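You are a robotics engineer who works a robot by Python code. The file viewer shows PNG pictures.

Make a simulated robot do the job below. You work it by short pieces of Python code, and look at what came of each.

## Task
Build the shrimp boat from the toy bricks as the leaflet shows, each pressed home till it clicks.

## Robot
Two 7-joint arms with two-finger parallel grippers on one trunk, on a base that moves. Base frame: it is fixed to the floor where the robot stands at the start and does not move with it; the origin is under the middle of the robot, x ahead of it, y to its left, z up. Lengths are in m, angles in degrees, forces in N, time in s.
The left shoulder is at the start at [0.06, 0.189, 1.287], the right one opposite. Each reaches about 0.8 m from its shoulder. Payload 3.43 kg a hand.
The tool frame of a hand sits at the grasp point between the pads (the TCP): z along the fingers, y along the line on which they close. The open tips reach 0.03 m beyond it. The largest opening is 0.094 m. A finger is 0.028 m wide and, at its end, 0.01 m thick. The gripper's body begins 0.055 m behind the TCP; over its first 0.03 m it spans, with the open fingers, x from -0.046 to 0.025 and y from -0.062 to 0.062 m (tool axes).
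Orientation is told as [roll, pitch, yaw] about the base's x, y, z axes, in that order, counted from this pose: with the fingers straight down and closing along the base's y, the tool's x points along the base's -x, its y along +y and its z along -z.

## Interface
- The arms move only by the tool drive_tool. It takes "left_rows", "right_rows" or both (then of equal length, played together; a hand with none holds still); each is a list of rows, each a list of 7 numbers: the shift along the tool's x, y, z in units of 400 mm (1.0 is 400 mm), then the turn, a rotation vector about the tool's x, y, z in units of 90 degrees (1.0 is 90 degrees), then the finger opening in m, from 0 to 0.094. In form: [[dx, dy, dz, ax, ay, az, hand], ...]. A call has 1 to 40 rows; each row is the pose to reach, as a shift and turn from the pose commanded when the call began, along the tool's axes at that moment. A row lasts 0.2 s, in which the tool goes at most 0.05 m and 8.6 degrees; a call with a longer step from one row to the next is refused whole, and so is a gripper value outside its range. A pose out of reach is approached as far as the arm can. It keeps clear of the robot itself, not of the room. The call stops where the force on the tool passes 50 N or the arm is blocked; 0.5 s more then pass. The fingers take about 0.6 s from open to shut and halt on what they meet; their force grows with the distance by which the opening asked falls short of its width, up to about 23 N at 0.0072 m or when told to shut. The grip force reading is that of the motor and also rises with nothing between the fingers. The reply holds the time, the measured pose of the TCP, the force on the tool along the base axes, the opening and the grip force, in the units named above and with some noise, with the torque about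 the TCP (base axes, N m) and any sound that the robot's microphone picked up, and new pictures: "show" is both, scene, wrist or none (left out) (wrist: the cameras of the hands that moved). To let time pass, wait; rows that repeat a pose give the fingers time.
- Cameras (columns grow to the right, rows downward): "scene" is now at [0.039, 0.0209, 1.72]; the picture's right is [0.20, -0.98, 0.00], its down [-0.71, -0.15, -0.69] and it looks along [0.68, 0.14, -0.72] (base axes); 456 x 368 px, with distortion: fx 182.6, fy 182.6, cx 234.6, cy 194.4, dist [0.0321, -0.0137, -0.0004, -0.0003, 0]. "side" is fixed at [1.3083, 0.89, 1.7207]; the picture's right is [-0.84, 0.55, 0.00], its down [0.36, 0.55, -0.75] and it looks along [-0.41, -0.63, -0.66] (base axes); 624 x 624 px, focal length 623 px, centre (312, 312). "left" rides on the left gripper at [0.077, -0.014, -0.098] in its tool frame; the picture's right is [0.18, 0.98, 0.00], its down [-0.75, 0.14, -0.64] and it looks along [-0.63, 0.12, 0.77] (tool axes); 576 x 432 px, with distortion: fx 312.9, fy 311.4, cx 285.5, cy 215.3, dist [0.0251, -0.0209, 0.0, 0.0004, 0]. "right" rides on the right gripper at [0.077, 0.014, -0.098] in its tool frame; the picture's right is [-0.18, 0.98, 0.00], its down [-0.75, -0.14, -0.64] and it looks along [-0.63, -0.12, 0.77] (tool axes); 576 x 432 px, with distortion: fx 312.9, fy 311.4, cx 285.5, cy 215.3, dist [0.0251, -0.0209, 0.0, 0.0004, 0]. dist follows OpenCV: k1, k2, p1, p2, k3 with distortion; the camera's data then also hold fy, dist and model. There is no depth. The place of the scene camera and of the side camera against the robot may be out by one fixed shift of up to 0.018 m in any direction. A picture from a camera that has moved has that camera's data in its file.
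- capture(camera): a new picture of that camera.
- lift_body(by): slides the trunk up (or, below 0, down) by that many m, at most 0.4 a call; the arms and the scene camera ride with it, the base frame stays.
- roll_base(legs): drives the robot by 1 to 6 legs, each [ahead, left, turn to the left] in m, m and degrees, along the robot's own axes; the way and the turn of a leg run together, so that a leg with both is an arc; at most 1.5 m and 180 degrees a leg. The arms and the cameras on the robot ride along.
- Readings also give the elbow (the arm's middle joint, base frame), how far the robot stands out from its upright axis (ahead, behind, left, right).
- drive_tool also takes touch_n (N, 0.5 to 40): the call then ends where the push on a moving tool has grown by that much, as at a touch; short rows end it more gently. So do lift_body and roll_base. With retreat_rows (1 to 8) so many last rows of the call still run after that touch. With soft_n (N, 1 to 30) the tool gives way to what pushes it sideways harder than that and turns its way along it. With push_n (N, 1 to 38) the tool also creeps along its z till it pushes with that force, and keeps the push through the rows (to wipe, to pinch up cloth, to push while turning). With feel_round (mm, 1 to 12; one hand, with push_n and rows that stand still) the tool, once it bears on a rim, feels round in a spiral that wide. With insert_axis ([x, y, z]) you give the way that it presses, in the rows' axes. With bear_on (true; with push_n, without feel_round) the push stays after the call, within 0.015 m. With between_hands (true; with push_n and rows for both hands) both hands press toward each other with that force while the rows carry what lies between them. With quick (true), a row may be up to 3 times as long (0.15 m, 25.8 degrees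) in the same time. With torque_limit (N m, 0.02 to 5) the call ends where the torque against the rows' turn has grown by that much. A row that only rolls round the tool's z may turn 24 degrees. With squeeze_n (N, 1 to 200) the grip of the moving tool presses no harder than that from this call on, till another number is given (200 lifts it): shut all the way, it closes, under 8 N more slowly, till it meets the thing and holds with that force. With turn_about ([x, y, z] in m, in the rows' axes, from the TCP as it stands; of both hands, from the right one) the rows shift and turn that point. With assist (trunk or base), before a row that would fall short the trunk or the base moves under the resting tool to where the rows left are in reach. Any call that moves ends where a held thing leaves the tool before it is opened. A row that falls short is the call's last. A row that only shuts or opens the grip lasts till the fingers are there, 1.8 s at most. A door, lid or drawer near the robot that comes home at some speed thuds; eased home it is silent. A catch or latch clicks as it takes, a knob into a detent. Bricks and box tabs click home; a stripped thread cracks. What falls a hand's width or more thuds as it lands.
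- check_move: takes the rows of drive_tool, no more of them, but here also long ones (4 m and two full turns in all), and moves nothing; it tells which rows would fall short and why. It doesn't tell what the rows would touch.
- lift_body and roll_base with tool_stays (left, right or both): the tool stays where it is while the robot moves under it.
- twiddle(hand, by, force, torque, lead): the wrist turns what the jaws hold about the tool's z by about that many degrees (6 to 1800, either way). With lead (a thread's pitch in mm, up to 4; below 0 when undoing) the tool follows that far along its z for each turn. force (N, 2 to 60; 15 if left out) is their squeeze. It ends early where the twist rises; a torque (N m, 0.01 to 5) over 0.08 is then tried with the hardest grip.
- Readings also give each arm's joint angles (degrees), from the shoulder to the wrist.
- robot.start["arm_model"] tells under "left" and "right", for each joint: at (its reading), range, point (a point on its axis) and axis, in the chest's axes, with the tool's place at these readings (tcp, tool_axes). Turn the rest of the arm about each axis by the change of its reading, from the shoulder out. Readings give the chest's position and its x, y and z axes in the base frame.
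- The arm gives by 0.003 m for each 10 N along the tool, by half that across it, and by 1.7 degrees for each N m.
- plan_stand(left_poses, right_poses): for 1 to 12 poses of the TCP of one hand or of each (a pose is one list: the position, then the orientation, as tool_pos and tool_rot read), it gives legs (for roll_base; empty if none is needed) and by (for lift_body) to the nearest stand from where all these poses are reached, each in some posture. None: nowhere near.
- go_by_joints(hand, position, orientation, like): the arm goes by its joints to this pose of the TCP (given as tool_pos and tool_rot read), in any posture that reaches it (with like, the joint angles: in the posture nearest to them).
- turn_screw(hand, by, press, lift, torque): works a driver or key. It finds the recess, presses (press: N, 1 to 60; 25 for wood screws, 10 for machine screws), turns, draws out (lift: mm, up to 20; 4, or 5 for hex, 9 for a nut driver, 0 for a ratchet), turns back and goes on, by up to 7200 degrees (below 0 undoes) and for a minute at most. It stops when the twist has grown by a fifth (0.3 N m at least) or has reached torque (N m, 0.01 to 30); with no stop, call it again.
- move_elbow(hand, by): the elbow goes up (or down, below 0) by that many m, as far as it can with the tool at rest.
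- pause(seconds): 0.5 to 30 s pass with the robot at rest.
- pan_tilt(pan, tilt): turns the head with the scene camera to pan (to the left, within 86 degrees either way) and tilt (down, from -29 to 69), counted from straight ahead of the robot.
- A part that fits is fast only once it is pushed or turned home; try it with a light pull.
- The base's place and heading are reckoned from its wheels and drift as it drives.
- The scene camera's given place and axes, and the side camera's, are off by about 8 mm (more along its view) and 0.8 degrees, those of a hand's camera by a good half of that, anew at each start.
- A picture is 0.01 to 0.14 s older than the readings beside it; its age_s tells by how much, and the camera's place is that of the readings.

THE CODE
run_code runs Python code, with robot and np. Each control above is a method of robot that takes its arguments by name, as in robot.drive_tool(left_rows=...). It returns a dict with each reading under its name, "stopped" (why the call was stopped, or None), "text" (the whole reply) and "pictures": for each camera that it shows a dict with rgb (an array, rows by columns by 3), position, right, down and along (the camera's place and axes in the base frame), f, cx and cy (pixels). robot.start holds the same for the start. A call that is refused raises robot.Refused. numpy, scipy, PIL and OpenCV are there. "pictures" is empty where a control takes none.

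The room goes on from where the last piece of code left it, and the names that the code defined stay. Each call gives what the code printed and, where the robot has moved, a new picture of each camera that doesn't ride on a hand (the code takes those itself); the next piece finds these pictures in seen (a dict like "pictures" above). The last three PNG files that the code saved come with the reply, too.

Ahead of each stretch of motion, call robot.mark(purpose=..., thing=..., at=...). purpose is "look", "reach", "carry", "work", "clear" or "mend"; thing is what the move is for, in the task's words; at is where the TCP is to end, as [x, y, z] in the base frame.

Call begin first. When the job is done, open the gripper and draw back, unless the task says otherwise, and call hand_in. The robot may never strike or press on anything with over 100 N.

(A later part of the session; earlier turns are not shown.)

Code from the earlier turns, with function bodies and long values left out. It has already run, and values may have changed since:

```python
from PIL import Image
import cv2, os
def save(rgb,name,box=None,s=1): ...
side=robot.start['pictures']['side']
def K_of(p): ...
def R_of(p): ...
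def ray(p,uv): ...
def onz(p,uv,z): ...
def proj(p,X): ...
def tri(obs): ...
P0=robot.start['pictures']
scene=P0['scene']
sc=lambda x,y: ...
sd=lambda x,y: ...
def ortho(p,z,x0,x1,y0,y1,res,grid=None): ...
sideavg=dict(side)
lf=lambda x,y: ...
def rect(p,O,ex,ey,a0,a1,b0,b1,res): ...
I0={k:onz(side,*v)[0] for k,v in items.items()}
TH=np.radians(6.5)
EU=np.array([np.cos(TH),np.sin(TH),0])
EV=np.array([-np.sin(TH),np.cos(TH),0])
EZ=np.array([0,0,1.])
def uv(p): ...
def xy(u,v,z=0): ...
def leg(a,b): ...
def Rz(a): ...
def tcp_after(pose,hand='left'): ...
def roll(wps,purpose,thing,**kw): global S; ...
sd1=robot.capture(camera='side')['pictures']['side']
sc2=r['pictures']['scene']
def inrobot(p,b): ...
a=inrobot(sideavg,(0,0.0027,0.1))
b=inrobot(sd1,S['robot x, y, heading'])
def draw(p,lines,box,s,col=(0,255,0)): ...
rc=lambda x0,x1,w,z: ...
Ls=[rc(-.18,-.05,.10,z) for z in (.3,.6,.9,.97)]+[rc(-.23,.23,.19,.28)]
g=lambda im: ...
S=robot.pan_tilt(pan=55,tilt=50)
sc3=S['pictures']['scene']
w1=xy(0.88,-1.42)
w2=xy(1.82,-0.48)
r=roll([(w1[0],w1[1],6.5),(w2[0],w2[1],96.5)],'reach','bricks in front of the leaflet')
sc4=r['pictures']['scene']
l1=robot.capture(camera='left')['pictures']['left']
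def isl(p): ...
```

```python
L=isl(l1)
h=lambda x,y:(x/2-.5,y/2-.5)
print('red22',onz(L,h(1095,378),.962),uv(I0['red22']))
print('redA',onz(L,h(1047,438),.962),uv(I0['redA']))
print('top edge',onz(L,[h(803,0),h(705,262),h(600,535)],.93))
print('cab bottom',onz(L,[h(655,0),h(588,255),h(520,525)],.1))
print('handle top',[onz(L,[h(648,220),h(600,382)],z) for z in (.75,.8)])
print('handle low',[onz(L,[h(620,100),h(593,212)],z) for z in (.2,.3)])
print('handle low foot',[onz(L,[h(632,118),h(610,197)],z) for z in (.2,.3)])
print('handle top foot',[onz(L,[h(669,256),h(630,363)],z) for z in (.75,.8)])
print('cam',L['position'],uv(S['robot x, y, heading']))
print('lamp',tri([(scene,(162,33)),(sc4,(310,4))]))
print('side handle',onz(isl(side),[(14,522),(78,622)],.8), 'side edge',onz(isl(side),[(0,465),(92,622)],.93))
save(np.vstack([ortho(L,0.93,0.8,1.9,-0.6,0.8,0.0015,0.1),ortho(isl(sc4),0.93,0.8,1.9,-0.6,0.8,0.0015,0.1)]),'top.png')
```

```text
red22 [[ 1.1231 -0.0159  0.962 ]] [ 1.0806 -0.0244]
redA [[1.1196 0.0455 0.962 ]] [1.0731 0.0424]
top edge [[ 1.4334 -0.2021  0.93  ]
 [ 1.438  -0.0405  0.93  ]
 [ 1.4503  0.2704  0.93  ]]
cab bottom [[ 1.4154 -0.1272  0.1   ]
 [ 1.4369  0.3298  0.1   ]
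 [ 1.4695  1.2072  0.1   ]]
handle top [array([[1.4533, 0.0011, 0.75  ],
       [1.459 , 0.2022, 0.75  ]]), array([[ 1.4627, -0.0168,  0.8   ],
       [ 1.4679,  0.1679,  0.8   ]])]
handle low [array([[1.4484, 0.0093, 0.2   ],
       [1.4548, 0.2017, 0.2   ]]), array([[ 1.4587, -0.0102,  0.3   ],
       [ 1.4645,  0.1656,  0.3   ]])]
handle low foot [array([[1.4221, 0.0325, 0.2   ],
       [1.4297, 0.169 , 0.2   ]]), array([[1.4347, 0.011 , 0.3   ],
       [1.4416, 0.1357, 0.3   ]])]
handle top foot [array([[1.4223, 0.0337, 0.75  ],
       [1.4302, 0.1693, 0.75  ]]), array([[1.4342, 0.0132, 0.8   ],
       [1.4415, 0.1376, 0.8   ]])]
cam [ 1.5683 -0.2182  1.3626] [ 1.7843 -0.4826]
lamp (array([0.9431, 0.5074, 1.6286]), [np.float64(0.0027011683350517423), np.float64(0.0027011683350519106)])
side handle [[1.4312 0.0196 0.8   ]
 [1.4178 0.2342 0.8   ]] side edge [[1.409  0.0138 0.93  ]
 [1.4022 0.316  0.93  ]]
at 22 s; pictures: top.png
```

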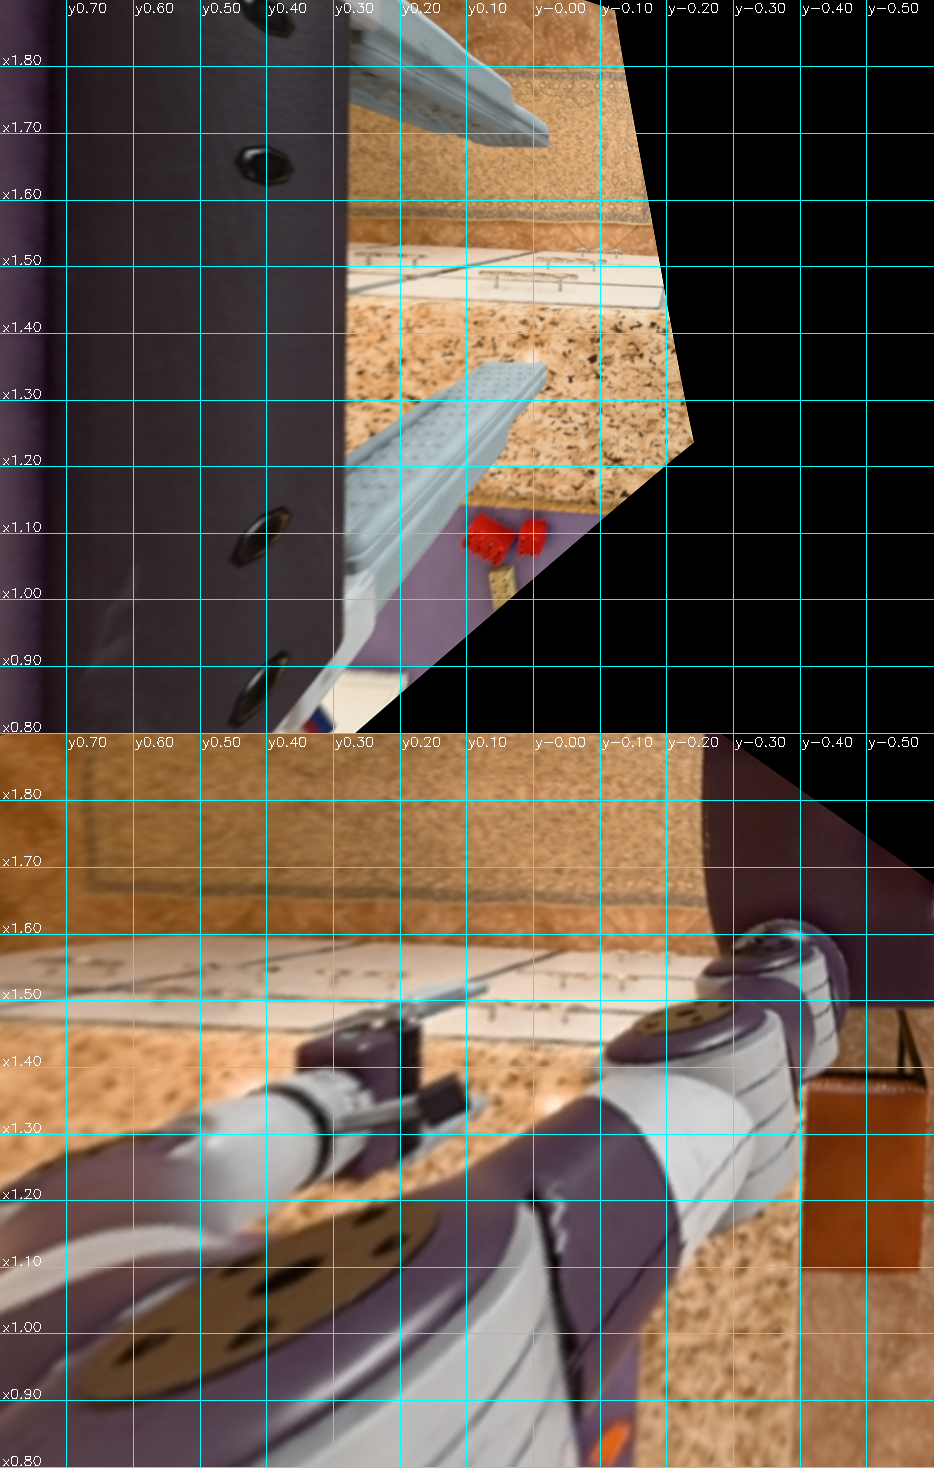

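```python
w=xy(1.708,0.235)
r=roll([(w[0],w[1],94.5)],'reach','bricks in front of the leaflet')
print(uv(S['robot x, y, heading']));print(S['text'])
l2=robot.capture(camera='left')['pictures']['left'];sc5=r['pictures']['scene']
save(l2['rgb'],'l.png',s=2)
save(np.vstack([ortho(isl(l2),0.93,0.8,1.9,-0.2,1.2,0.0015,0.1),ortho(isl(sc5),0.93,0.8,1.9,-0.2,1.2,0.0015,0.1)]),'top.png')
```

```text
[[ 0.716  0.091 -1.6  ]] None 25.8 [1.6666, 0.4074, 96.5] [0.389, 0.257, 0.298, 0.269] [1.6636, 0.4112, 1.2871]
[1.702  0.2161]
time: 25.8
left_tool_pos: [1.3925, 0.7217, 1.2639]
left_tool_rot: [-0.1, 0.3, 96.3]
left_contact_force: [-0.2, 0.6, -0.3]
left_torque: [0.01, -0.02, 0.03]
left_finger_gap: 0.0939
left_finger_force: 0.0
left_joint angles: [9.4, 2.7, -2.1, 125.9, 0.0, 53.5, -9.4]
left_elbow: [1.4598, 0.4872, 1.6035]
right_tool_pos: [1.7414, 0.7489, 1.2388]
right_tool_rot: [-0.1, 0.2, 96.4]
right_contact_force: [1.0, -0.3, 0.0]
right_torque: [-0.05, -0.02, 0.02]
right_finger_gap: 0.0939
right_finger_force: 0.1
right_joint angles: [-15.4, 0.1, 6.8, 125.0, 0.0, 48.1, 15.4]
right_elbow: [1.8268, 0.5346, 1.5995]
trunk travel left (down, up): [-0.859, 0.131]
robot x, y, heading: [1.6666, 0.4074, 96.5]
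stands out: [0.389, 0.257, 0.298, 0.269]
chest position: [1.6636, 0.4112, 1.2871]
chest axes: [[-0.1103, 0.9939, -0.0033], [-0.9939, -0.1103, -0.0006], [-0.001, 0.0032, 1.0]]
head pan, tilt: [55.0, 49.9]
at 26 s; pictures: scene, side, l.png, top.png
```

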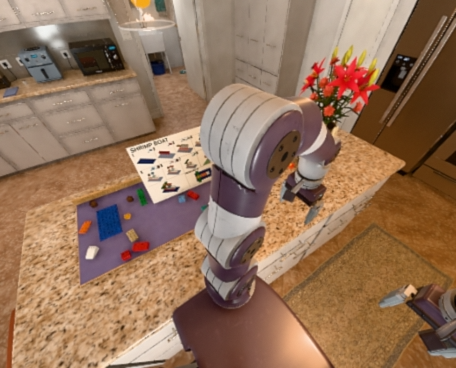

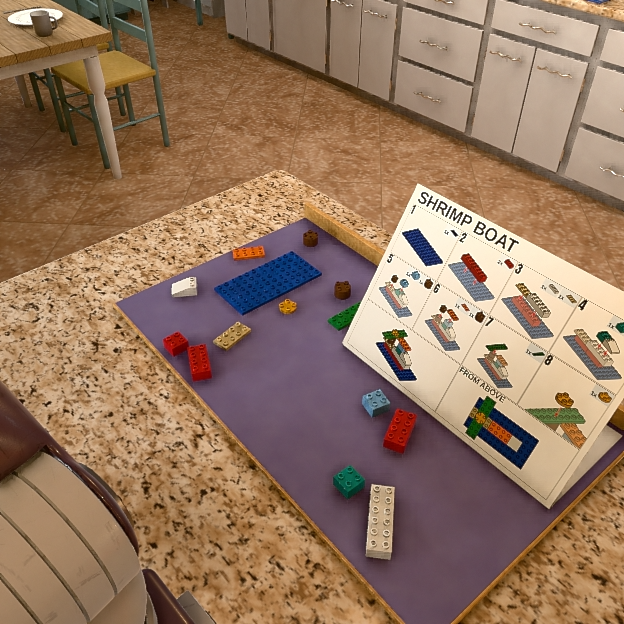

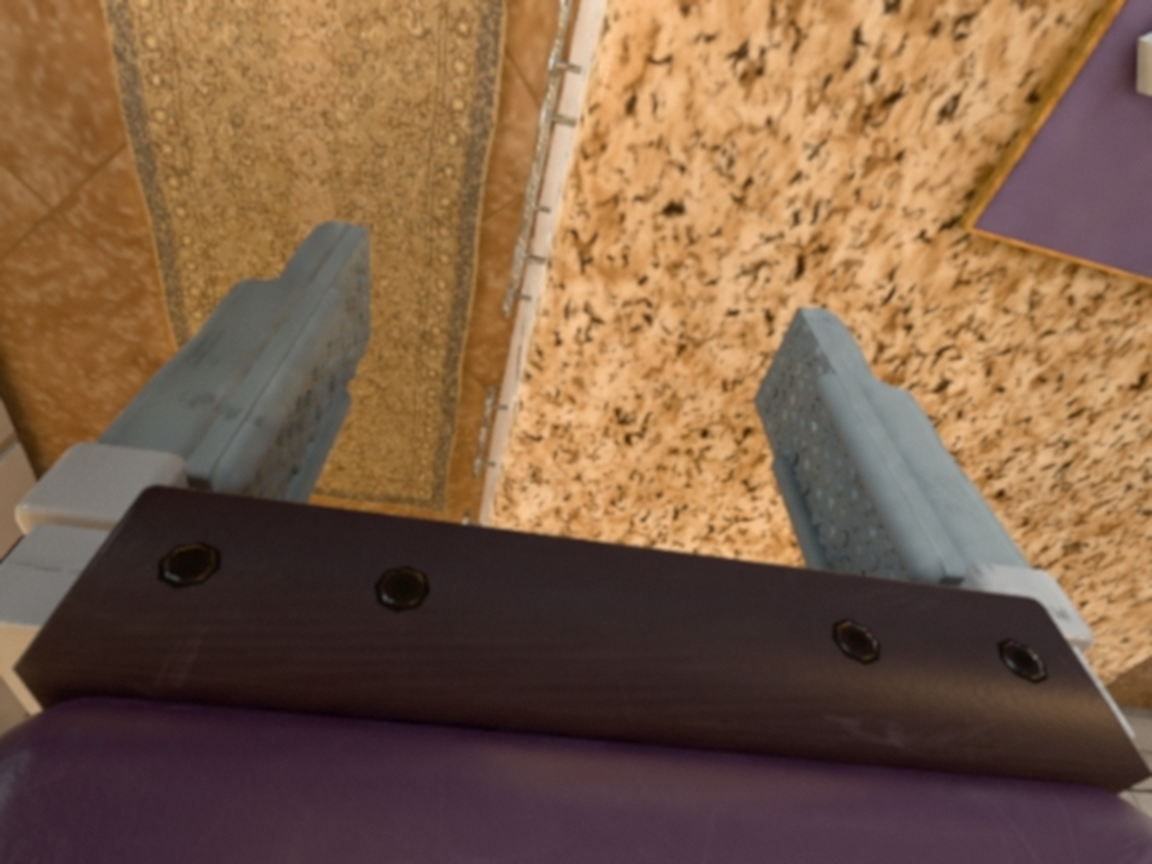

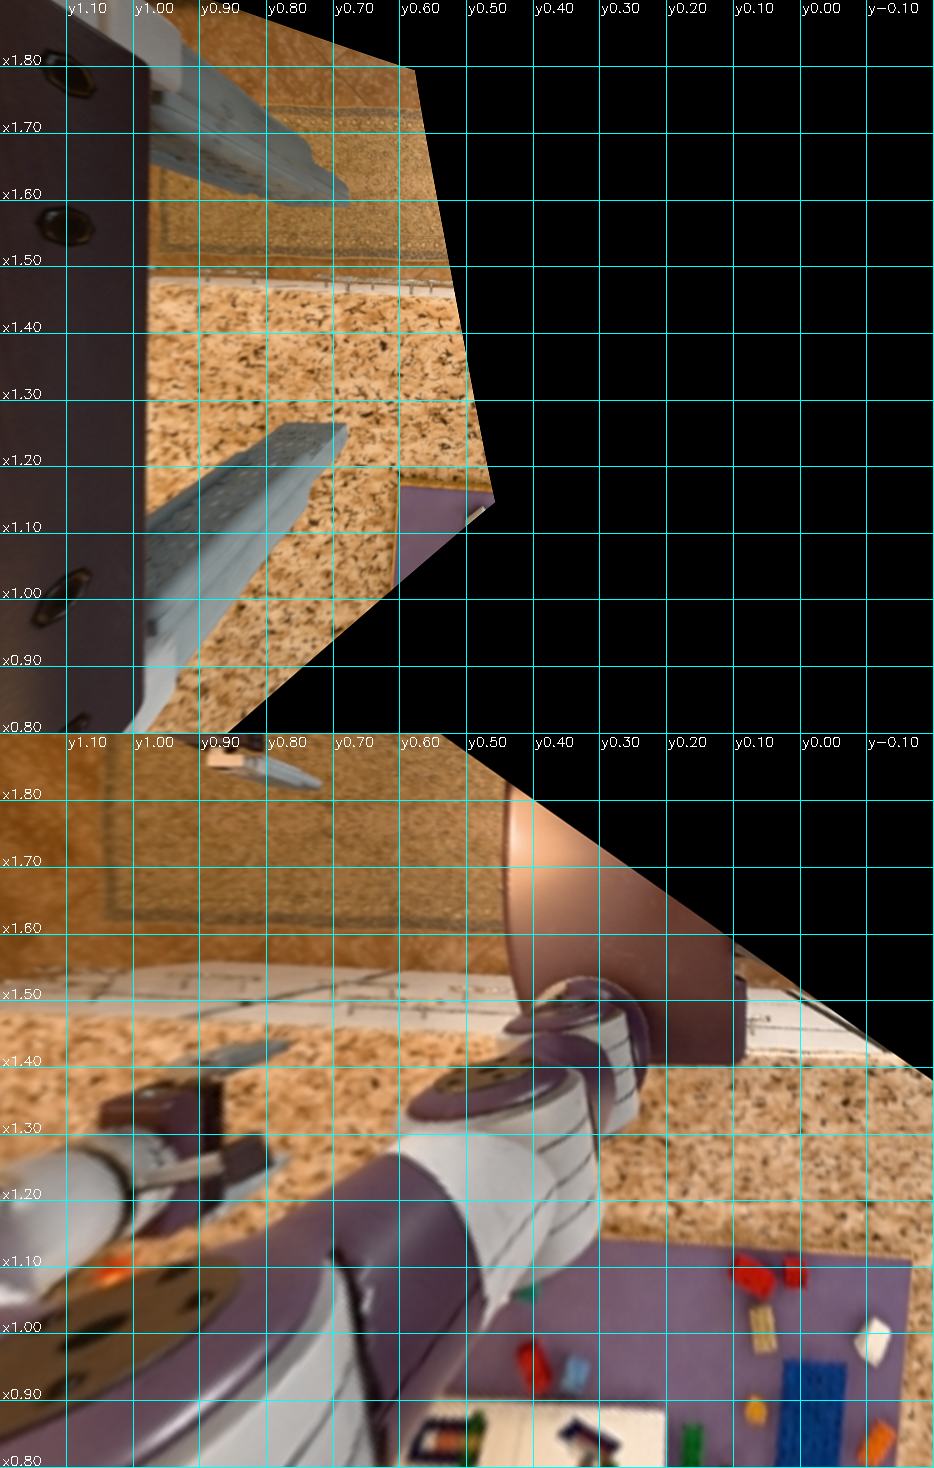

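```python
from scipy.spatial.transform import Rotation as Rot, Slerp
from scipy.optimize import least_squares
from scipy import ndimage as ndi
G=dict(P=.016,H=.0192,h=.0064,rs=.0048,hs=.0036,c=.0001)
KIND=dict(blue=(12,6,'h','box'),orange=(4,2,'h','box'),tan=(4,2,'h','box'),green=(8,2,'h','box'),slope=(3,2,'H','slope'),red22=(2,2,'H','box'),redA=(4,2,'H','box'),redB=(4,2,'H','box'),yellow=(2,2,'h','round'),brownA=(2,2,'H','round'),brownB=(2,2,'H','round'),lblue=(2,2,'H','box'),teal=(2,2,'H','box'),white=(6,2,'H','box'))
def T4(p,R=np.eye(3)):
    T=np.eye(4);T[:3,:3]=R;T[:3,3]=p;return T
def TP(T,X): return np.asarray(X)@T[:3,:3].T+T[:3,3]
inv=np.linalg.inv
def yawof(T): return np.degrees(np.arctan2(T[1,0],T[0,0]))
def studs(k,g=None):
    g=g or G;n,m,hh,sh=KIND[k]
    return np.array([[(i-(n-1)/2)*g['P'],(j-(m-1)/2)*g['P'],g[hh]] for i in range(1 if sh=='slope' else n) for j in range(m)])
def edges(k,cam,g=None,step=.002,ns=14):
    # sample points, tangents, class (0 body,1 stud top,2 stud side/base,3 bottom edge)
    g=g or G;n,m,hh,sh=KIND[k];a=n*g['P']/2-g['c'];b=m*g['P']/2-g['c'];Hh=g[hh];P=[];Tn=[];C=[]
    def seg(p,q,c,N):
        p=np.array(p,float);q=np.array(q,float);t=(np.arange(N)+1)/(N+1)
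        P.append(p+t[:,None]*(q-p));Tn.append(np.tile((q-p)/np.linalg.norm(q-p),(N,1)));C.append(np.full(N,c))
    def circ(c0,r,c,N):
        t=np.arange(N)*2*np.pi/N;P.append(c0+r*np.c_[np.cos(t),np.sin(t),0*t]);Tn.append(np.c_[-np.sin(t),np.cos(t),0*t]);C.append(np.full(N,c))
    def sil(c0,r,h_,c,N):
        d=cam[:2]-c0[:2];D=np.linalg.norm(d)
        if D<=r*1.2: return
        a0=np.arctan2(d[1],d[0]);da=np.arccos(r/D)
        for s in(-1,1):
            p=c0+r*np.array([np.cos(a0+s*da),np.sin(a0+s*da),0]);seg(p,p+[0,0,h_],c,N)
    Na=int(n*.016/step);Nb=int(m*.016/step);Nh=int((.0192 if hh=='H' else .0064)/step)
    if sh=='round':
        circ(np.array([0,0,Hh]),b,0,48);circ(np.zeros(3),b,3,48);sil(np.zeros(3),b,Hh,0,Nh)
    else:
        lip=g.get('lip',.0034);x1=-a+g['P']
        for s in(-1,1):
            seg([-a,s*b,0],[a,s*b,0],3,Na);seg([s*a,-b,0],[s*a,b,0],3,Nb)
            if sh=='box':
                seg([-a,s*b,Hh],[a,s*b,Hh],0,Na);seg([s*a,-b,Hh],[s*a,b,Hh],0,Nb)
                for s2 in(-1,1): seg([s*a,s2*b,0],[s*a,s2*b,Hh],0,Nh)
            else:
                seg([-a,s*b,Hh],[x1,s*b,Hh],0,8);seg([x1,s*b,Hh],[a,s*b,lip],0,16);seg([-a,s*b,0],[-a,s*b,Hh],0,Nh);seg([a,s*b,0],[a,s*b,lip],0,1)
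        if sh=='slope':
            seg([-a,-b,Hh],[-a,b,Hh],0,Nb);seg([x1,-b,Hh],[x1,b,Hh],0,Nb);seg([a,-b,lip],[a,b,lip],0,Nb)
    for s in studs(k,g):
        circ(s+[0,0,g['hs']],g['rs'],1,ns);circ(s,g['rs'],2,ns);sil(s,g['rs'],g['hs'],2,1)
    return np.vstack(P),np.vstack(Tn),np.concatenate(C)
def hit_poly(X,cam,N,D):
    d=cam-X;den=d@N.T;num=D-X@N.T
    with np.errstate(all='ignore'): t=num/den
    lo=np.where(den<0,t,-np.inf).max(1);hi=np.where(den>0,t,np.inf).min(1)
    return (np.maximum(lo,0)<np.minimum(hi,1))&~((den==0)&(num<0)).any(1)
def hit_cyl(X,cam,c,r,h_):
    d=cam-X;o=X-c;A=(d[:,:2]**2).sum(1)+1e-15;B=(o[:,:2]*d[:,:2]).sum(1);Cc=(o[:,:2]**2).sum(1)-r*r
    disc=B*B-A*Cc;s=np.sqrt(np.maximum(disc,0));t0=(-B-s)/A;t1=(-B+s)/A
    z0=(0-o[:,2])/d[:,2];z1=(h_-o[:,2])/d[:,2]
    return (disc>0)&(np.maximum(np.maximum(t0,np.minimum(z0,z1)),0)<np.minimum(np.minimum(t1,np.maximum(z0,z1)),1))
BN=np.vstack([np.eye(3),-np.eye(3)])
def hidden(k,X,cam,e=-.00008,g=None):
    g=g or G;n,m,hh,sh=KIND[k];a=n*g['P']/2-g['c'];b=m*g['P']/2-g['c'];Hh=g[hh]
    if sh=='round': hd=hit_cyl(X,cam,np.array([0,0,-e]),b+e,Hh+2*e)
    else:
        N=BN;D=np.array([a,b,Hh,a,b,0])+e
        if sh=='slope':
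            nn=np.array([Hh-g.get('lip',.0034),0,2*g['P']]);nn/=np.linalg.norm(nn);N=np.vstack([N,nn]);D=np.r_[D,nn@[-a+g['P'],0,Hh]+e]
        hd=hit_poly(X,cam,N,D)
    for s in studs(k,g): hd|=hit_cyl(X,cam,s,g['rs']+e,g['hs']+e)
    return hd
def vis(p,k,T,others={},**kw):
    cam=TP(inv(T),p['position']);P,Tn,C=edges(k,cam,**kw);ok=~hidden(k,P,cam);W=TP(T,P)
    for k2,T2 in others.items():
        if k2!=k and np.linalg.norm(T2[:3,3]-T[:3,3])<.2: ok&=~hidden(k2,TP(inv(T2),W),TP(inv(T2),p['position']),e=-.00008)
    q=proj(p,W);Hh,Ww=p['rgb'].shape[:2]
    Xc=(W-p['position'])@R_of(p)
    ok&=(q[:,0]>4)&(q[:,0]<Ww-5)&(q[:,1]>4)&(q[:,1]<Hh-5)&(Xc[:,2]>0.01)&(np.linalg.norm(Xc[:,:2],axis=1)<1.7*Xc[:,2])
    if 'mask' in p:
        ok&=~p['mask'][np.clip(q[:,1].round().astype(int),0,Hh-1),np.clip(q[:,0].round().astype(int),0,Ww-1)]
    return P[ok],Tn[ok],C[ok],np.where(ok)[0]
def match(p,W,Tw,rad,thr=3):
    if 'sm' not in p: p['sm']=cv2.GaussianBlur(np.asarray(p['rgb'],np.float32),(0,0),.6)
    q=proj(p,W);t=proj(p,W+1e-4*Tw)-q;t/=np.linalg.norm(t,axis=1,keepdims=True)+1e-12;n=np.c_[-t[:,1],t[:,0]]
    s=np.arange(-rad-1,rad+1.01,.25);pr=0
    for o in(-1,0,1):
        Q=(q[:,None]+s[None,:,None]*n[:,None]+o*.7*t[:,None]).astype(np.float32)
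        pr=pr+cv2.remap(p['sm'],Q[...,0],Q[...,1],cv2.INTER_CUBIC,borderMode=cv2.BORDER_REPLICATE)/3
    gm=np.linalg.norm(pr[:,4:]-pr[:,:-4],axis=2);s=s[2:-2]
    pk=(gm[:,1:-1]>=gm[:,2:])&(gm[:,1:-1]>gm[:,:-2])
    sc_=gm[:,1:-1]*pk*np.exp(-.5*(s[1:-1]/(rad*.7))**2);i=sc_.argmax(1)+1;ar=np.arange(len(i))
    g0,g1,g2=gm[ar,i-1],gm[ar,i],gm[ar,i+1];off=s[i]+.25*np.clip(.5*(g0-g2)/(g0-2*g1+g2-1e-9),-1,1)
    w=np.clip((g1-thr)/15,0,1)*(sc_.max(1)>0)
    return q+off[:,None]*n,n,np.sqrt(w)
def dT(x): return T4(x[:3]/1000,Rot.from_rotvec(np.radians(x[3:6])).as_matrix())
CW=np.array([1,.6,.4,.6])
def fit(views,objs,T,others={},dof=(0,1,5),rads=(5,3,2,1.5,1.5),prior=None,verbose=False):
    # objs: name or {name: pose in group frame}; T: group pose
    if isinstance(objs,str): objs={objs:np.eye(4)}
    if isinstance(views,dict): views=[views]
    dof=list(dof);T0=T.copy();x=np.zeros(6)
    for rad in rads:
        M=[];oth=dict(others);oth.update({k:T@o for k,o in objs.items()})
        for p in views:
            for k,o in objs.items():
                P,Tn,C,_=vis(p,k,T@o,oth)
                if rad>3.5: s=(C==0)|(C==3);P,Tn,C=P[s],Tn[s],C[s]
                if len(P)<2: continue
                q,n,w=match(p,TP(T@o,P),Tn@(T@o)[:3,:3].T,rad);M.append((p,TP(o,P),q,n,w*CW[C]))
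        def f(y):
            z=np.zeros(6);z[dof]=y;Tt=T0@dT(z)
            r=[((proj(p,TP(Tt,P))-q)*n).sum(1)*w for p,P,q,n,w in M]
            r.append((z*(prior if prior is not None else 1e-3))[dof])
            return np.concatenate(r)
        s=least_squares(f,x[dof],loss='cauchy',f_scale=max(.3,rad/4));x[dof]=s.x;T=T0@dT(x)
    ww=np.concatenate([m[4] for m in M]);rr=s.fun[:len(ww)][ww>.3]/ww[ww>.3]
    fit.info=dict(n=len(rr),mad=round(float(np.median(abs(rr))),3),x=x.round(2))
    if verbose: print(fit.info)
    return T
def overlay(p,objs,box=None,s=3,col=(0,255,0),gam=1):
    box=box or (0,0,p['rgb'].shape[1],p['rgb'].shape[0])
    im=np.array(Image.fromarray((255*(np.clip(p['rgb'],0,255)/255.)**gam).astype(np.uint8)).crop(box).resize((int((box[2]-box[0])*s),int((box[3]-box[1])*s)),Image.LANCZOS))
    for k,T in objs.items():
        P,Tn,C,_=vis(p,k,T,objs)
        if len(P)==0: continue
        for q in (proj(p,TP(T,P))+.5-box[:2])*s-.5: cv2.circle(im,tuple(int(a) for a in np.round(q*16)),12,col,-1,cv2.LINE_AA,4)
    return im
Y0=dict(blue=5,orange=-22,slope=-28+180+180,tan=15,red22=-12,redA=70,yellow=30,brownA=30,brownB=0,lblue=-6,redB=32,teal=5,white=47)
I0['green']=np.array([.752,.198,.949]);Y0['green']=7
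OS={}
for k in I0:
    T=T4([I0[k][0],I0[k][1],.943],Rz(Y0[k]))
    if k!='green': T=fit(sideavg,k,T,rads=(4,3,2,1.5,1))
    OS[k]=T;print(k,T[:3,3],round(yawof(T),1),fit.info)
save(overlay(sideavg,OS,(150,215,370,395),6),'a.png');save(overlay(sideavg,OS,(310,375,440,570),6),'b.png')
```

```text
blue [0.8471 0.0302 0.943 ] 6.0 {'n': 1860, 'mad': 0.403, 'x': array([-1.16, -2.74,  0.  ,  0.  ,  0.  ,  0.98])}
orange [ 0.8354 -0.0759  0.943 ] -22.8 {'n': 303, 'mad': 0.313, 'x': array([ 0.98, -0.32,  0.  ,  0.  ,  0.  , -0.75])}
slope [ 0.9986 -0.0392  0.943 ] -24.4 {'n': 187, 'mad': 0.386, 'x': array([ 1.56, -1.11,  0.  ,  0.  ,  0.  ,  3.62])}
tan [0.9825 0.1299 0.943 ] 18.1 {'n': 316, 'mad': 0.25, 'x': array([1.55, 0.74, 0.  , 0.  , 0.  , 3.07])}
red22 [1.0773 0.1    0.943 ] 6.5 {'n': 193, 'mad': 0.182, 'x': array([ 0.47,  2.13,  0.  ,  0.  ,  0.  , 18.51])}
redA [1.0628 0.1639 0.943 ] 71.9 {'n': 275, 'mad': 0.225, 'x': array([ 0.75, -1.21,  0.  ,  0.  ,  0.  ,  1.88])}
yellow [0.8573 0.117  0.943 ] 27.1 {'n': 147, 'mad': 0.421, 'x': array([ 2.29,  0.46,  0.  ,  0.  ,  0.  , -2.94])}
brownA [ 0.7023 -0.0406  0.943 ] 17.3 {'n': 153, 'mad': 0.179, 'x': array([  0.16,   0.43,   0.  ,   0.  ,   0.  , -12.67])}
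brownB [0.7457 0.1402 0.943 ] 4.9 {'n': 141, 'mad': 0.289, 'x': array([1.02, 3.08, 0.  , 0.  , 0.  , 4.87])}
lblue [0.8655 0.4014 0.943 ] -7.0 {'n': 207, 'mad': 0.226, 'x': array([-0.47,  2.89,  0.  ,  0.  ,  0.  , -0.96])}
redB [0.8684 0.4648 0.943 ] 33.6 {'n': 310, 'mad': 0.33, 'x': array([-0.9 ,  0.07,  0.  ,  0.  ,  0.  ,  1.61])}
teal [0.987  0.4955 0.943 ] 5.4 {'n': 210, 'mad': 0.219, 'x': array([1.01, 0.94, 0.  , 0.  , 0.  , 0.41])}
white [0.9874 0.5682 0.943 ] 49.0 {'n': 482, 'mad': 0.373, 'x': array([-1.41, -1.01,  0.  ,  0.  ,  0.  ,  1.98])}
green [0.752 0.198 0.943] 7.0 {'n': 482, 'mad': 0.373, 'x': array([-1.41, -1.01,  0.  ,  0.  ,  0.  ,  1.98])}
at 26 s; pictures: a.png, b.png
```

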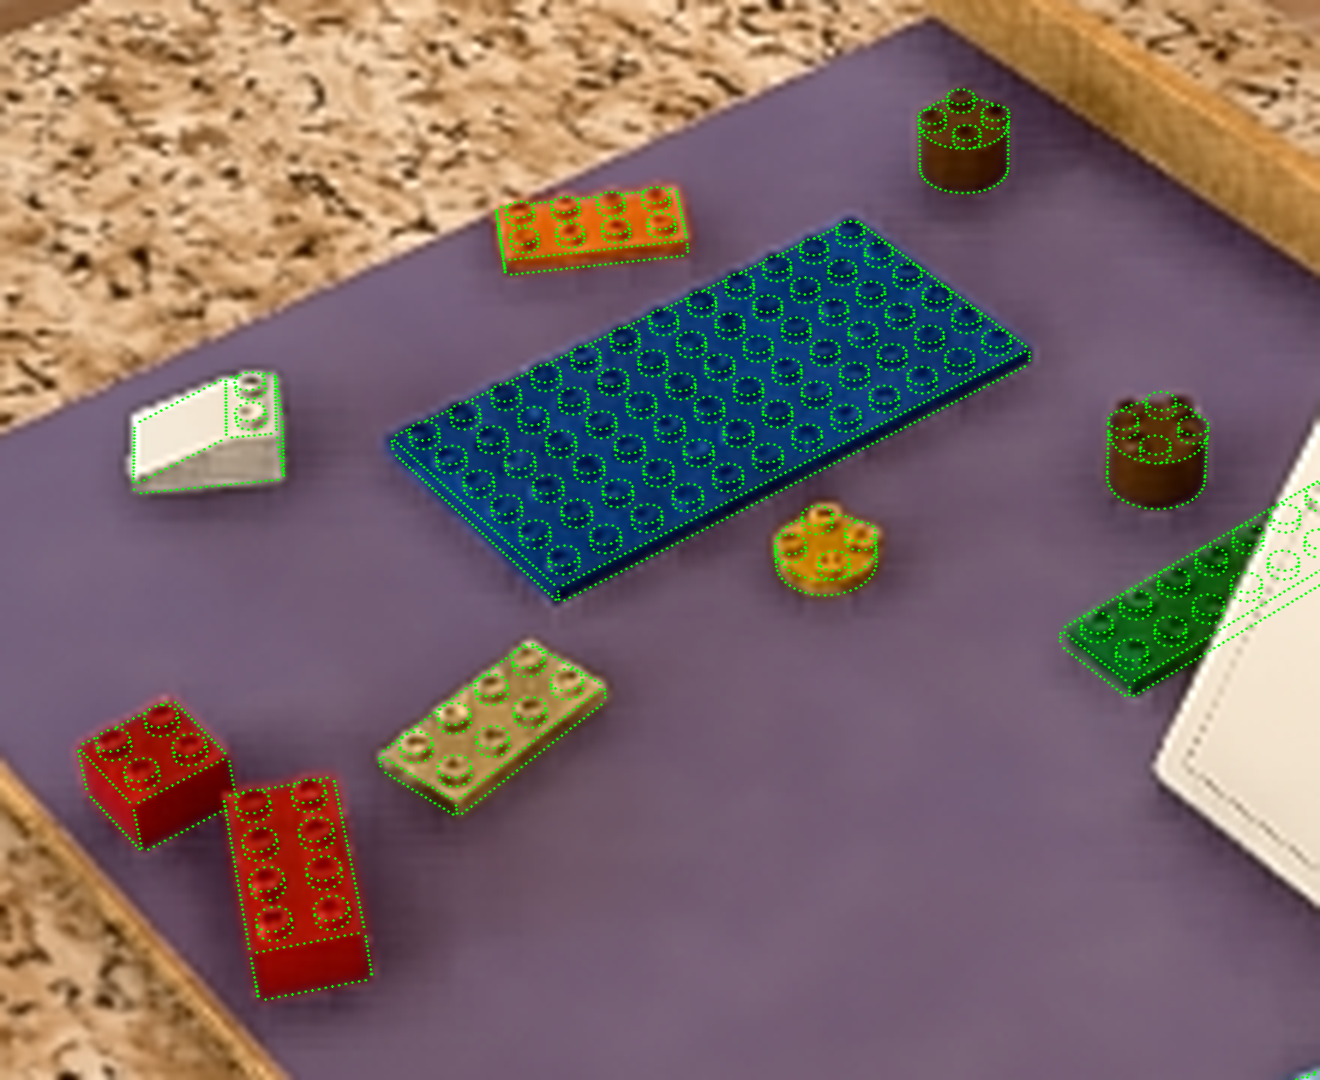

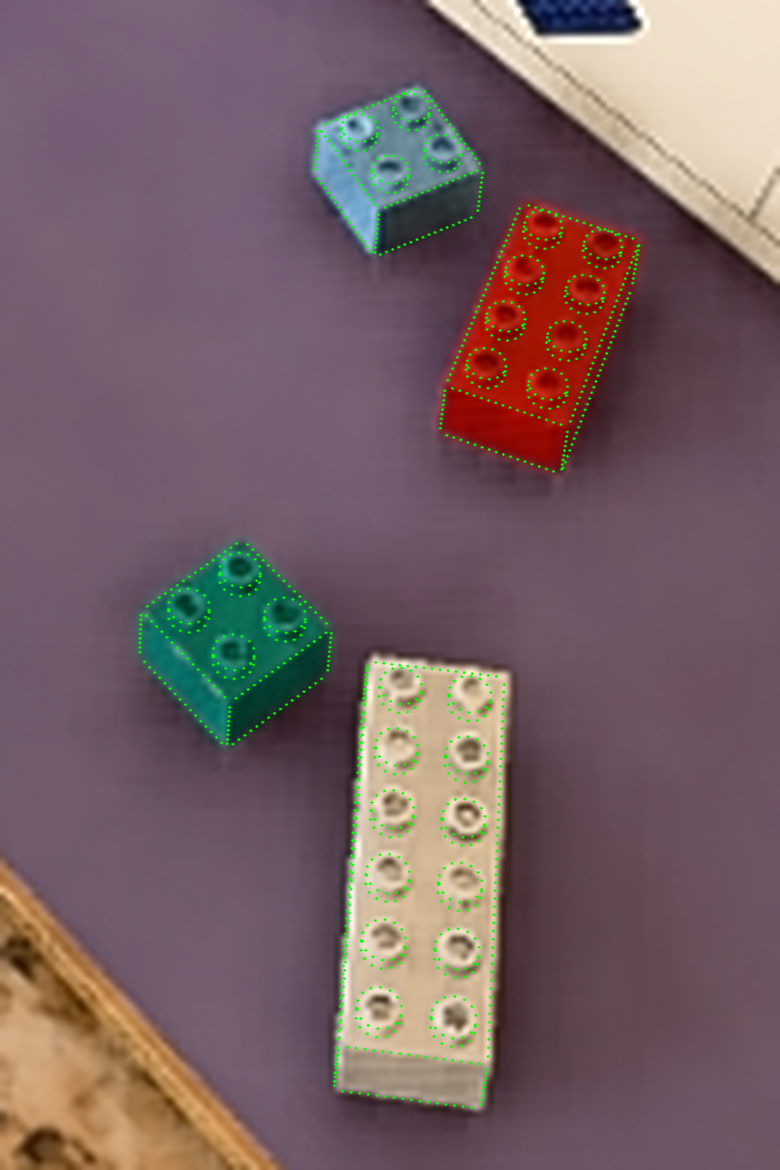

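```python
def best_round(p,k,T,others={},n=6,**kw):
    res=[]
    for y in np.arange(n)*90/n:
        T1=fit(p,k,T@T4([0,0,0],Rz(y)),others,**kw);P,Tn,C,_=vis(p,k,T1,others);s=C==1
        q,nn,w=match(p,TP(T1,P[s]),Tn[s]@T1[:3,:3].T,1);res.append(((w**2*np.exp(-np.linalg.norm(q-proj(p,TP(T1,P[s])),axis=1)**2/.3)).sum(),T1))
    return max(res,key=lambda a:a[0])[1]
OS['brownB']=fit(sideavg,'brownB',OS['brownB']@T4([0,0,0],Rz(55)),rads=(1.5,1,1));print(yawof(OS['brownB']))
def avg(cam,n=4):
    fr=[robot.capture(camera=cam) for i in range(n)];p=dict(fr[-1]['pictures'][cam]);p['rgb']=np.mean([f['pictures'][cam]['rgb'].astype(np.float32) for f in fr],0)
    for k in ['position','right','down','along']: p[k]=np.mean([f['pictures'][cam][k] for f in fr],0)
    p['rep']=fr[-1];return p
sc5=avg('scene');print(sc5['rep']['text'])
# coarse registration from picked points
px=lambda c,r:xy(1.9-(r-733)*.0015,1.2-c*.0015,.93)
src=[];dst=[]
for k,(c,r_),z in [('lblue',(576,1375),.955),('redB',(533,1365),.955),('yellow',(756,1410),.948),('tan',(763,1329),.948),('red22',(795,1273),.955),('orange',(877,1441),.948)]:
    dst.append(onz(sc5,proj(sc5,px(c,r_)),z)[0][:2]);src.append(OS[k][:2,3])
def rigid(src,dst):
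    src=np.array(src);dst=np.array(dst);a=src-src.mean(0);b=dst-dst.mean(0)
    th=np.degrees(np.arctan2((a[:,0]*b[:,1]-a[:,1]*b[:,0]).sum(),(a*b).sum()));R=Rz(th)
    return T4(np.r_[dst.mean(0)-R[:2,:2]@src.mean(0),0],R)
W=rigid(src,dst);print(yawof(W),W[:3,3])
C0=T4([.9,.15,.943]);grp={k:inv(C0)@OS[k] for k in OS if k not in('teal','white','green')}
Tg=fit(sc5,grp,W@C0,dof=(0,1,2,5),rads=(3.6,2,1.5),verbose=True);W=Tg@inv(C0);print(yawof(W),W[:3,3])
O={k:W@OS[k] for k in OS}
def shoulder(hand='left'): return np.array(S['chest position'])+np.array(robot.start['arm_model'][hand]['point'][1])@np.array(S['chest axes'])
sh=shoulder();print(sh,TP(inv(W),sh))
for k in O: print(k,O[k][:3,3],round(yawof(O[k]),1),round(np.linalg.norm((O[k][:3,3]-sh)[:2]),3))
save(overlay(sc5,O,(60,120,240,290),7),'a.png')
def plan_img(objs,extra=[],circles=[],x0=.6,x1=1.2,y0=-.2,y1=.7,res=.0007,bg=None):
    im=ortho(bg,.946,x0,x1,y0,y1,res,.1) if bg is not None else np.zeros((int((x1-x0)/res),int((y1-y0)/res),3),np.uint8)
    f=lambda P:np.c_[(y1-P[:,1])/res,(x1-P[:,0])/res].round().astype(np.int32)
    for k,T in objs.items():
        n,m=KIND[k.split('_')[0]][:2];cv2.polylines(im,[f(TP(T,rc(-n*.008,n*.008,m*.008,0)))],False,(255,255,255),1)
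    for T,gap in extra:
        for s in(-1,1): cv2.polylines(im,[f(TP(T,rc(-.014,.014,.005,0)+[0,s*(gap/2+.005),0]))],False,(0,255,0),1)
    for c,r_ in circles: cv2.circle(im,tuple(int(a) for a in f(np.array([c]))[0]),int(r_/res),(255,255,0),1)
    return im
save(plan_img(OS,[(OS[k],.05) for k in ['redA','tan','slope','yellow','green']],[(TP(inv(W),sh),.55),(xy(.61,-.26),.55)],bg=sideavg),'b.png')
```

```text
64.70749368325448
taken
-3.57451879612076 [0.0244 0.1037 0.    ]
{'n': 2793, 'mad': 0.421, 'x': array([-33.1 ,  -9.54, -39.96,   0.  ,   0.  ,  -0.48])}
-4.051543831118769 [-0.01    0.1038 -0.04  ]
[1.4697 0.4491 1.2873] [1.4516 0.449  1.3273]
blue [0.8371 0.0741 0.903 ] 1.9 0.735
orange [ 0.818  -0.0309  0.903 ] -26.8 0.809
slope [ 0.9833 -0.0059  0.903 ] -28.4 0.666
tan [0.9792 0.164  0.903 ] 14.0 0.567
red22 [1.0717 0.1275 0.903 ] 2.5 0.512
redA [1.0617 0.1922 0.903 ] 67.8 0.482
yellow [0.8535 0.1599 0.903 ] 23.0 0.681
brownA [0.6877 0.0137 0.903 ] 13.3 0.895
brownB [0.7439 0.1911 0.903 ] 60.7 0.77
lblue [0.8817 0.4431 0.903 ] -11.0 0.588
redB [0.8891 0.5061 0.903 ] 29.6 0.583
teal [1.0095 0.5284 0.903 ] 1.4 0.467
white [1.0151 0.6008 0.903 ] 44.9 0.479
green [0.7541 0.2482 0.903 ] 2.9 0.743
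at 26 s; pictures: a.png, b.png
```

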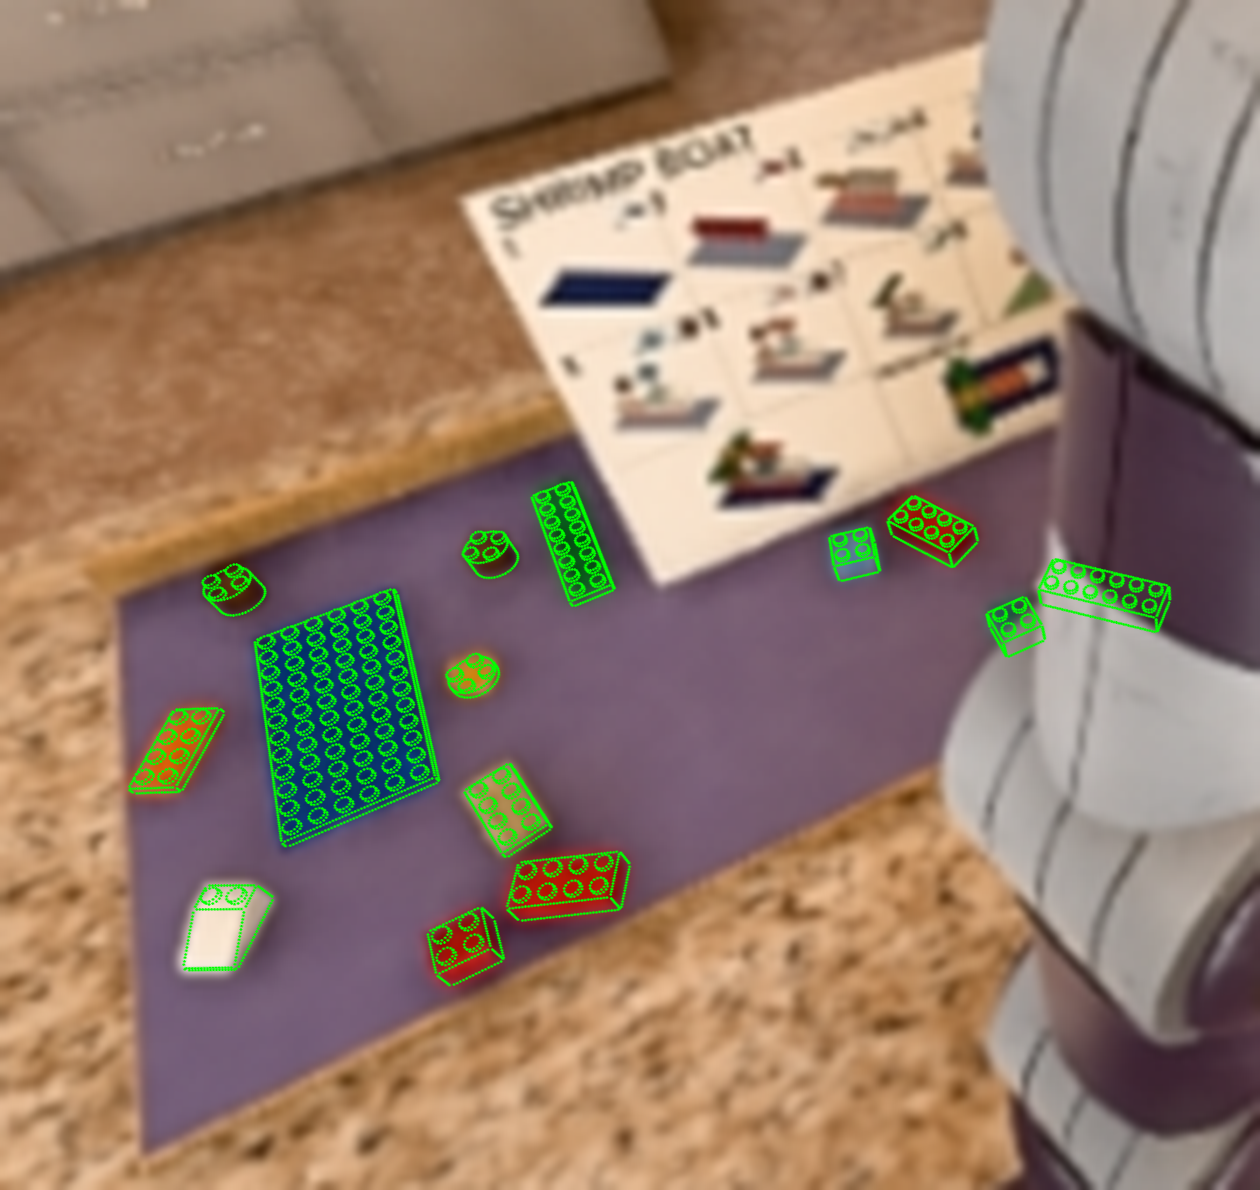

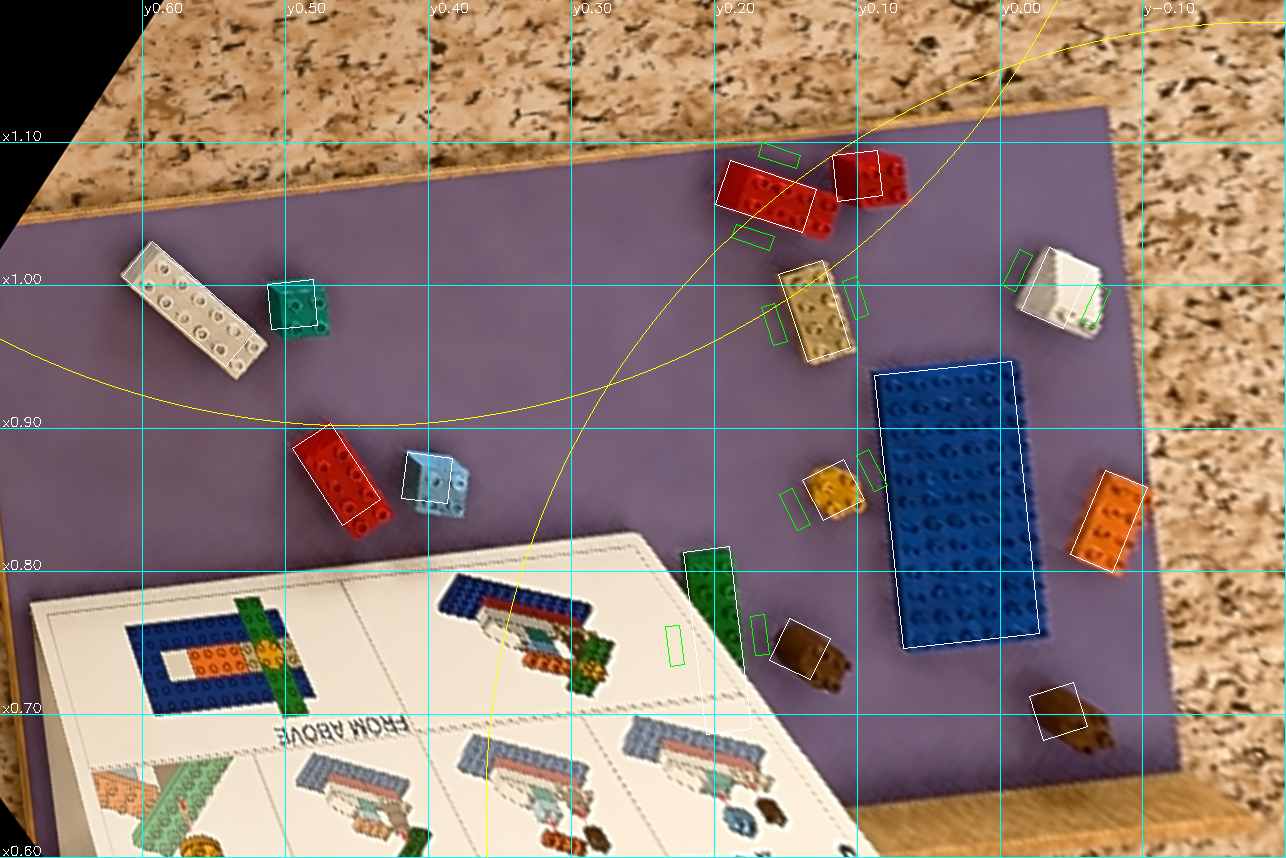

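```python
D0=np.diag([-1.,1,-1])
def Rtool(rpy): return Rot.from_euler('xyz',rpy,degrees=True).as_matrix()@D0
def Ttool(rep=None,hand='left'):
    rep=rep or S;return T4(rep[hand+'_tool_pos'],Rtool(rep[hand+'_tool_rot']))
def rpy(T): return Rot.from_matrix(T[:3,:3]@D0).as_euler('xyz',degrees=True)
def pose(p,yaw,pitch=0,roll=0): return T4(p,Rtool([roll,pitch,yaw]))
def Tcam(p): return T4(p['position'],R_of(p))
X0=inv(Ttool(robot.start))@Tcam(P0['left']);print(X0);print(inv(Ttool(S))@Tcam(l2))
def torows(T0,Ts,gaps):
    out=[]
    for T,g_ in zip(Ts,gaps):
        d=inv(T0)@T;out.append([float(a) for a in np.r_[d[:3,3]/.4,np.degrees(Rot.from_matrix(d[:3,:3]).as_rotvec())/90,g_]])
    return out
def path(T0,g0,wps,v=.042,w=7.8,acc=.016,blend=.03):
    # wps: (T,gap); smooth, eased path
    Ts=[T0]+[a[0] for a in wps];gs=[g0]+[a[1] for a in wps];Q=[];Rp=T0[:3,:3];rv=np.zeros(3)
    for i in range(len(wps)):
        A,B=Ts[i],Ts[i+1];d=Rot.from_matrix(A[:3,:3].T@B[:3,:3]).as_rotvec()
        L=max(np.linalg.norm(B[:3,3]-A[:3,3]),np.degrees(np.linalg.norm(d))*v/w,1e-3);N=max(2,int(L/.0005));t=np.arange(N)/N
        q=(Rot.from_matrix(A[:3,:3])*Rot.from_rotvec(t[:,None]*d)).as_quat()
        Q.append(np.c_[A[:3,3]+t[:,None]*(B[:3,3]-A[:3,3]),q,gs[i]+t*(gs[i+1]-gs[i])])
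    Q.append(np.r_[Ts[-1][:3,3],Rot.from_matrix(Ts[-1][:3,:3]).as_quat(),gs[-1]][None]);Q=np.vstack(Q)
    for i in range(1,len(Q)):
        if Q[i,3:7]@Q[i-1,3:7]<0: Q[i,3:7]*=-1
    k=min(int(blend/.0005),len(Q)-1)
    if len(wps)>1 and k>1:
        Pd=np.vstack([2*Q[0]-Q[k:0:-1],Q,2*Q[-1]-Q[-2:-k-2:-1]]);ker=np.hanning(2*k+1);ker/=ker.sum()
        Q=np.stack([np.convolve(Pd[:,j],ker,'valid') for j in range(8)],1)
    L=(len(Q)-1)*.0005;N=1
    while True:
        i=np.arange(N);st=np.minimum(v,np.minimum((i+.7)*acc,(N-1-i+.5)*acc))
        if st.sum()>=L: break
        N+=1
    s=np.cumsum(st)/st.sum()*(len(Q)-1);Z=np.stack([np.interp(s,np.arange(len(Q)),Q[:,j]) for j in range(8)],1)
    return [T4(z[:3],Rot.from_quat(z[3:7]).as_matrix()) for z in Z],np.clip(Z[:,7],0,.094)
def brief(r):
    print('t',r['time'],'stop',r['stopped'],'pos',r['left_tool_pos'],'rot',r['left_tool_rot'],'F',r['left_contact_force'],'tq',r['left_torque'],'gap',r['left_finger_gap'],'gf',r['left_finger_force'],'q',r['left_joint angles'],'chest',r['chest position'])
    known=('time','left_tool','left_contact','left_torque','left_finger','left_joint','left_elbow','right_','trunk travel','robot x','stands out','chest','head pan')
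    for l in r['text'].split('\n'):
        if not l.startswith(known): print('   >>',l)
CMD=Ttool();GAP=.094
def mark(purpose,thing,T): robot.mark(purpose=purpose,thing=thing,at=[float(a) for a in T[:3,3]])
def go(wps,hold=0,pk={},**kw):
    global S,CMD,GAP
    Ts,gs=path(CMD,GAP,wps,**pk);Ts+= [Ts[-1]]*hold;gs=list(gs)+[gs[-1]]*hold
    S=robot.drive_tool(left_rows=torows(CMD,Ts,gs),**kw);brief(S);GAP=gs[-1]
    M=Ttool();err=np.linalg.norm(M[:3,3]-Ts[-1][:3,3])
    CMD=Ts[-1] if (S['stopped'] is None and err<.003 and 'push_n' not in kw) else M
    print('   rows',len(Ts),'err mm',((M[:3,3]-Ts[-1][:3,3])*1000).round(1));return S
def chk(wps,**pk):
    Ts,gs=path(CMD,GAP,wps,**pk);r=robot.check_move(left_rows=torows(CMD,Ts,gs));print(len(Ts),r['text'])
# tray height from the earlier hand picture
C1=OS['redA'];grp={k:inv(C1)@OS[k] for k in ['redA','red22','tan']}
for z in (.915,.93,.945):
    c=onz(l1,h(1047,438),z+.019)[0];T=fit(l1,grp,T4([c[0],c[1],z],Rz(yawof(C1)-2)),dof=(0,1,2,5),rads=(6,4,3,2,1.5,1.5),verbose=True);print(T[:3,3],yawof(T))
print(tri([(P0['left'],h(478,474)),(scene,sc(649,440))]))
```

```text
[[ 0.1852 -0.7547 -0.6294  0.0754]
 [ 0.9827  0.142   0.1189 -0.0131]
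 [-0.0004 -0.6405  0.7679 -0.0988]
 [ 0.      0.      0.      1.    ]]
[[ 0.1866 -0.7516 -0.6326  0.0782]
 [ 0.9824  0.1418  0.1213 -0.0158]
 [-0.0014 -0.6442  0.7649 -0.0984]
 [ 0.      0.      0.      1.    ]]
{'n': 566, 'mad': 0.428, 'x': array([ 5.22, -2.87,  5.47,  0.  ,  0.  , -2.7 ])}
[1.0785 0.1906 0.9205] 67.18845412777476
{'n': 566, 'mad': 0.422, 'x': array([ 6.51, 16.53, -9.51,  0.  ,  0.  , -2.73])}
[1.0785 0.1906 0.9205] 67.15440538322905
{'n': 563, 'mad': 0.404, 'x': array([  7.76,  35.36, -24.04,   0.  ,   0.  ,  -2.74])}
[1.0791 0.1903 0.921 ] 67.14710195764734
(array([0.7413, 0.2096, 0.8792]), [np.float64(0.003074885848717627), np.float64(0.0030748858487175935)])
at 26 s; pictures: none, as the robot has not moved
```

```python
ZT=.922
Tg=fit(sc5,{k:inv(C0)@OS[k] for k in OS if k not in('teal','white','green')},T4([.015,.005,ZT-.903])@W@C0,rads=(2,1.5),verbose=True);W=Tg@inv(C0)
O={k:W@OS[k] for k in OS}
print(O['white'][:3,3],yawof(O['white']))
p=avg('left',2);print(inv(Ttool(S))@Tcam(p))
Th=pose(O['white'][:3,3]+[0,0,.15],yawof(O['white'])+180)
mid=pose([1.2,.70,1.21],160)
chk([(mid,.075),(Th,.056)])
```

```text
{'n': 2853, 'mad': 0.633, 'x': array([ 1.63,  2.58,  0.  ,  0.  ,  0.  , -0.08])}
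[1.0325 0.6081 0.922 ] 44.84437654100701
[[ 0.1866 -0.7516 -0.6326  0.0782]
 [ 0.9824  0.1418  0.1213 -0.0158]
 [-0.0014 -0.6442  0.7649 -0.0984]
 [ 0.      0.      0.      1.    ]]
19 every row is in reach
at 26 s; pictures: scene, side
```

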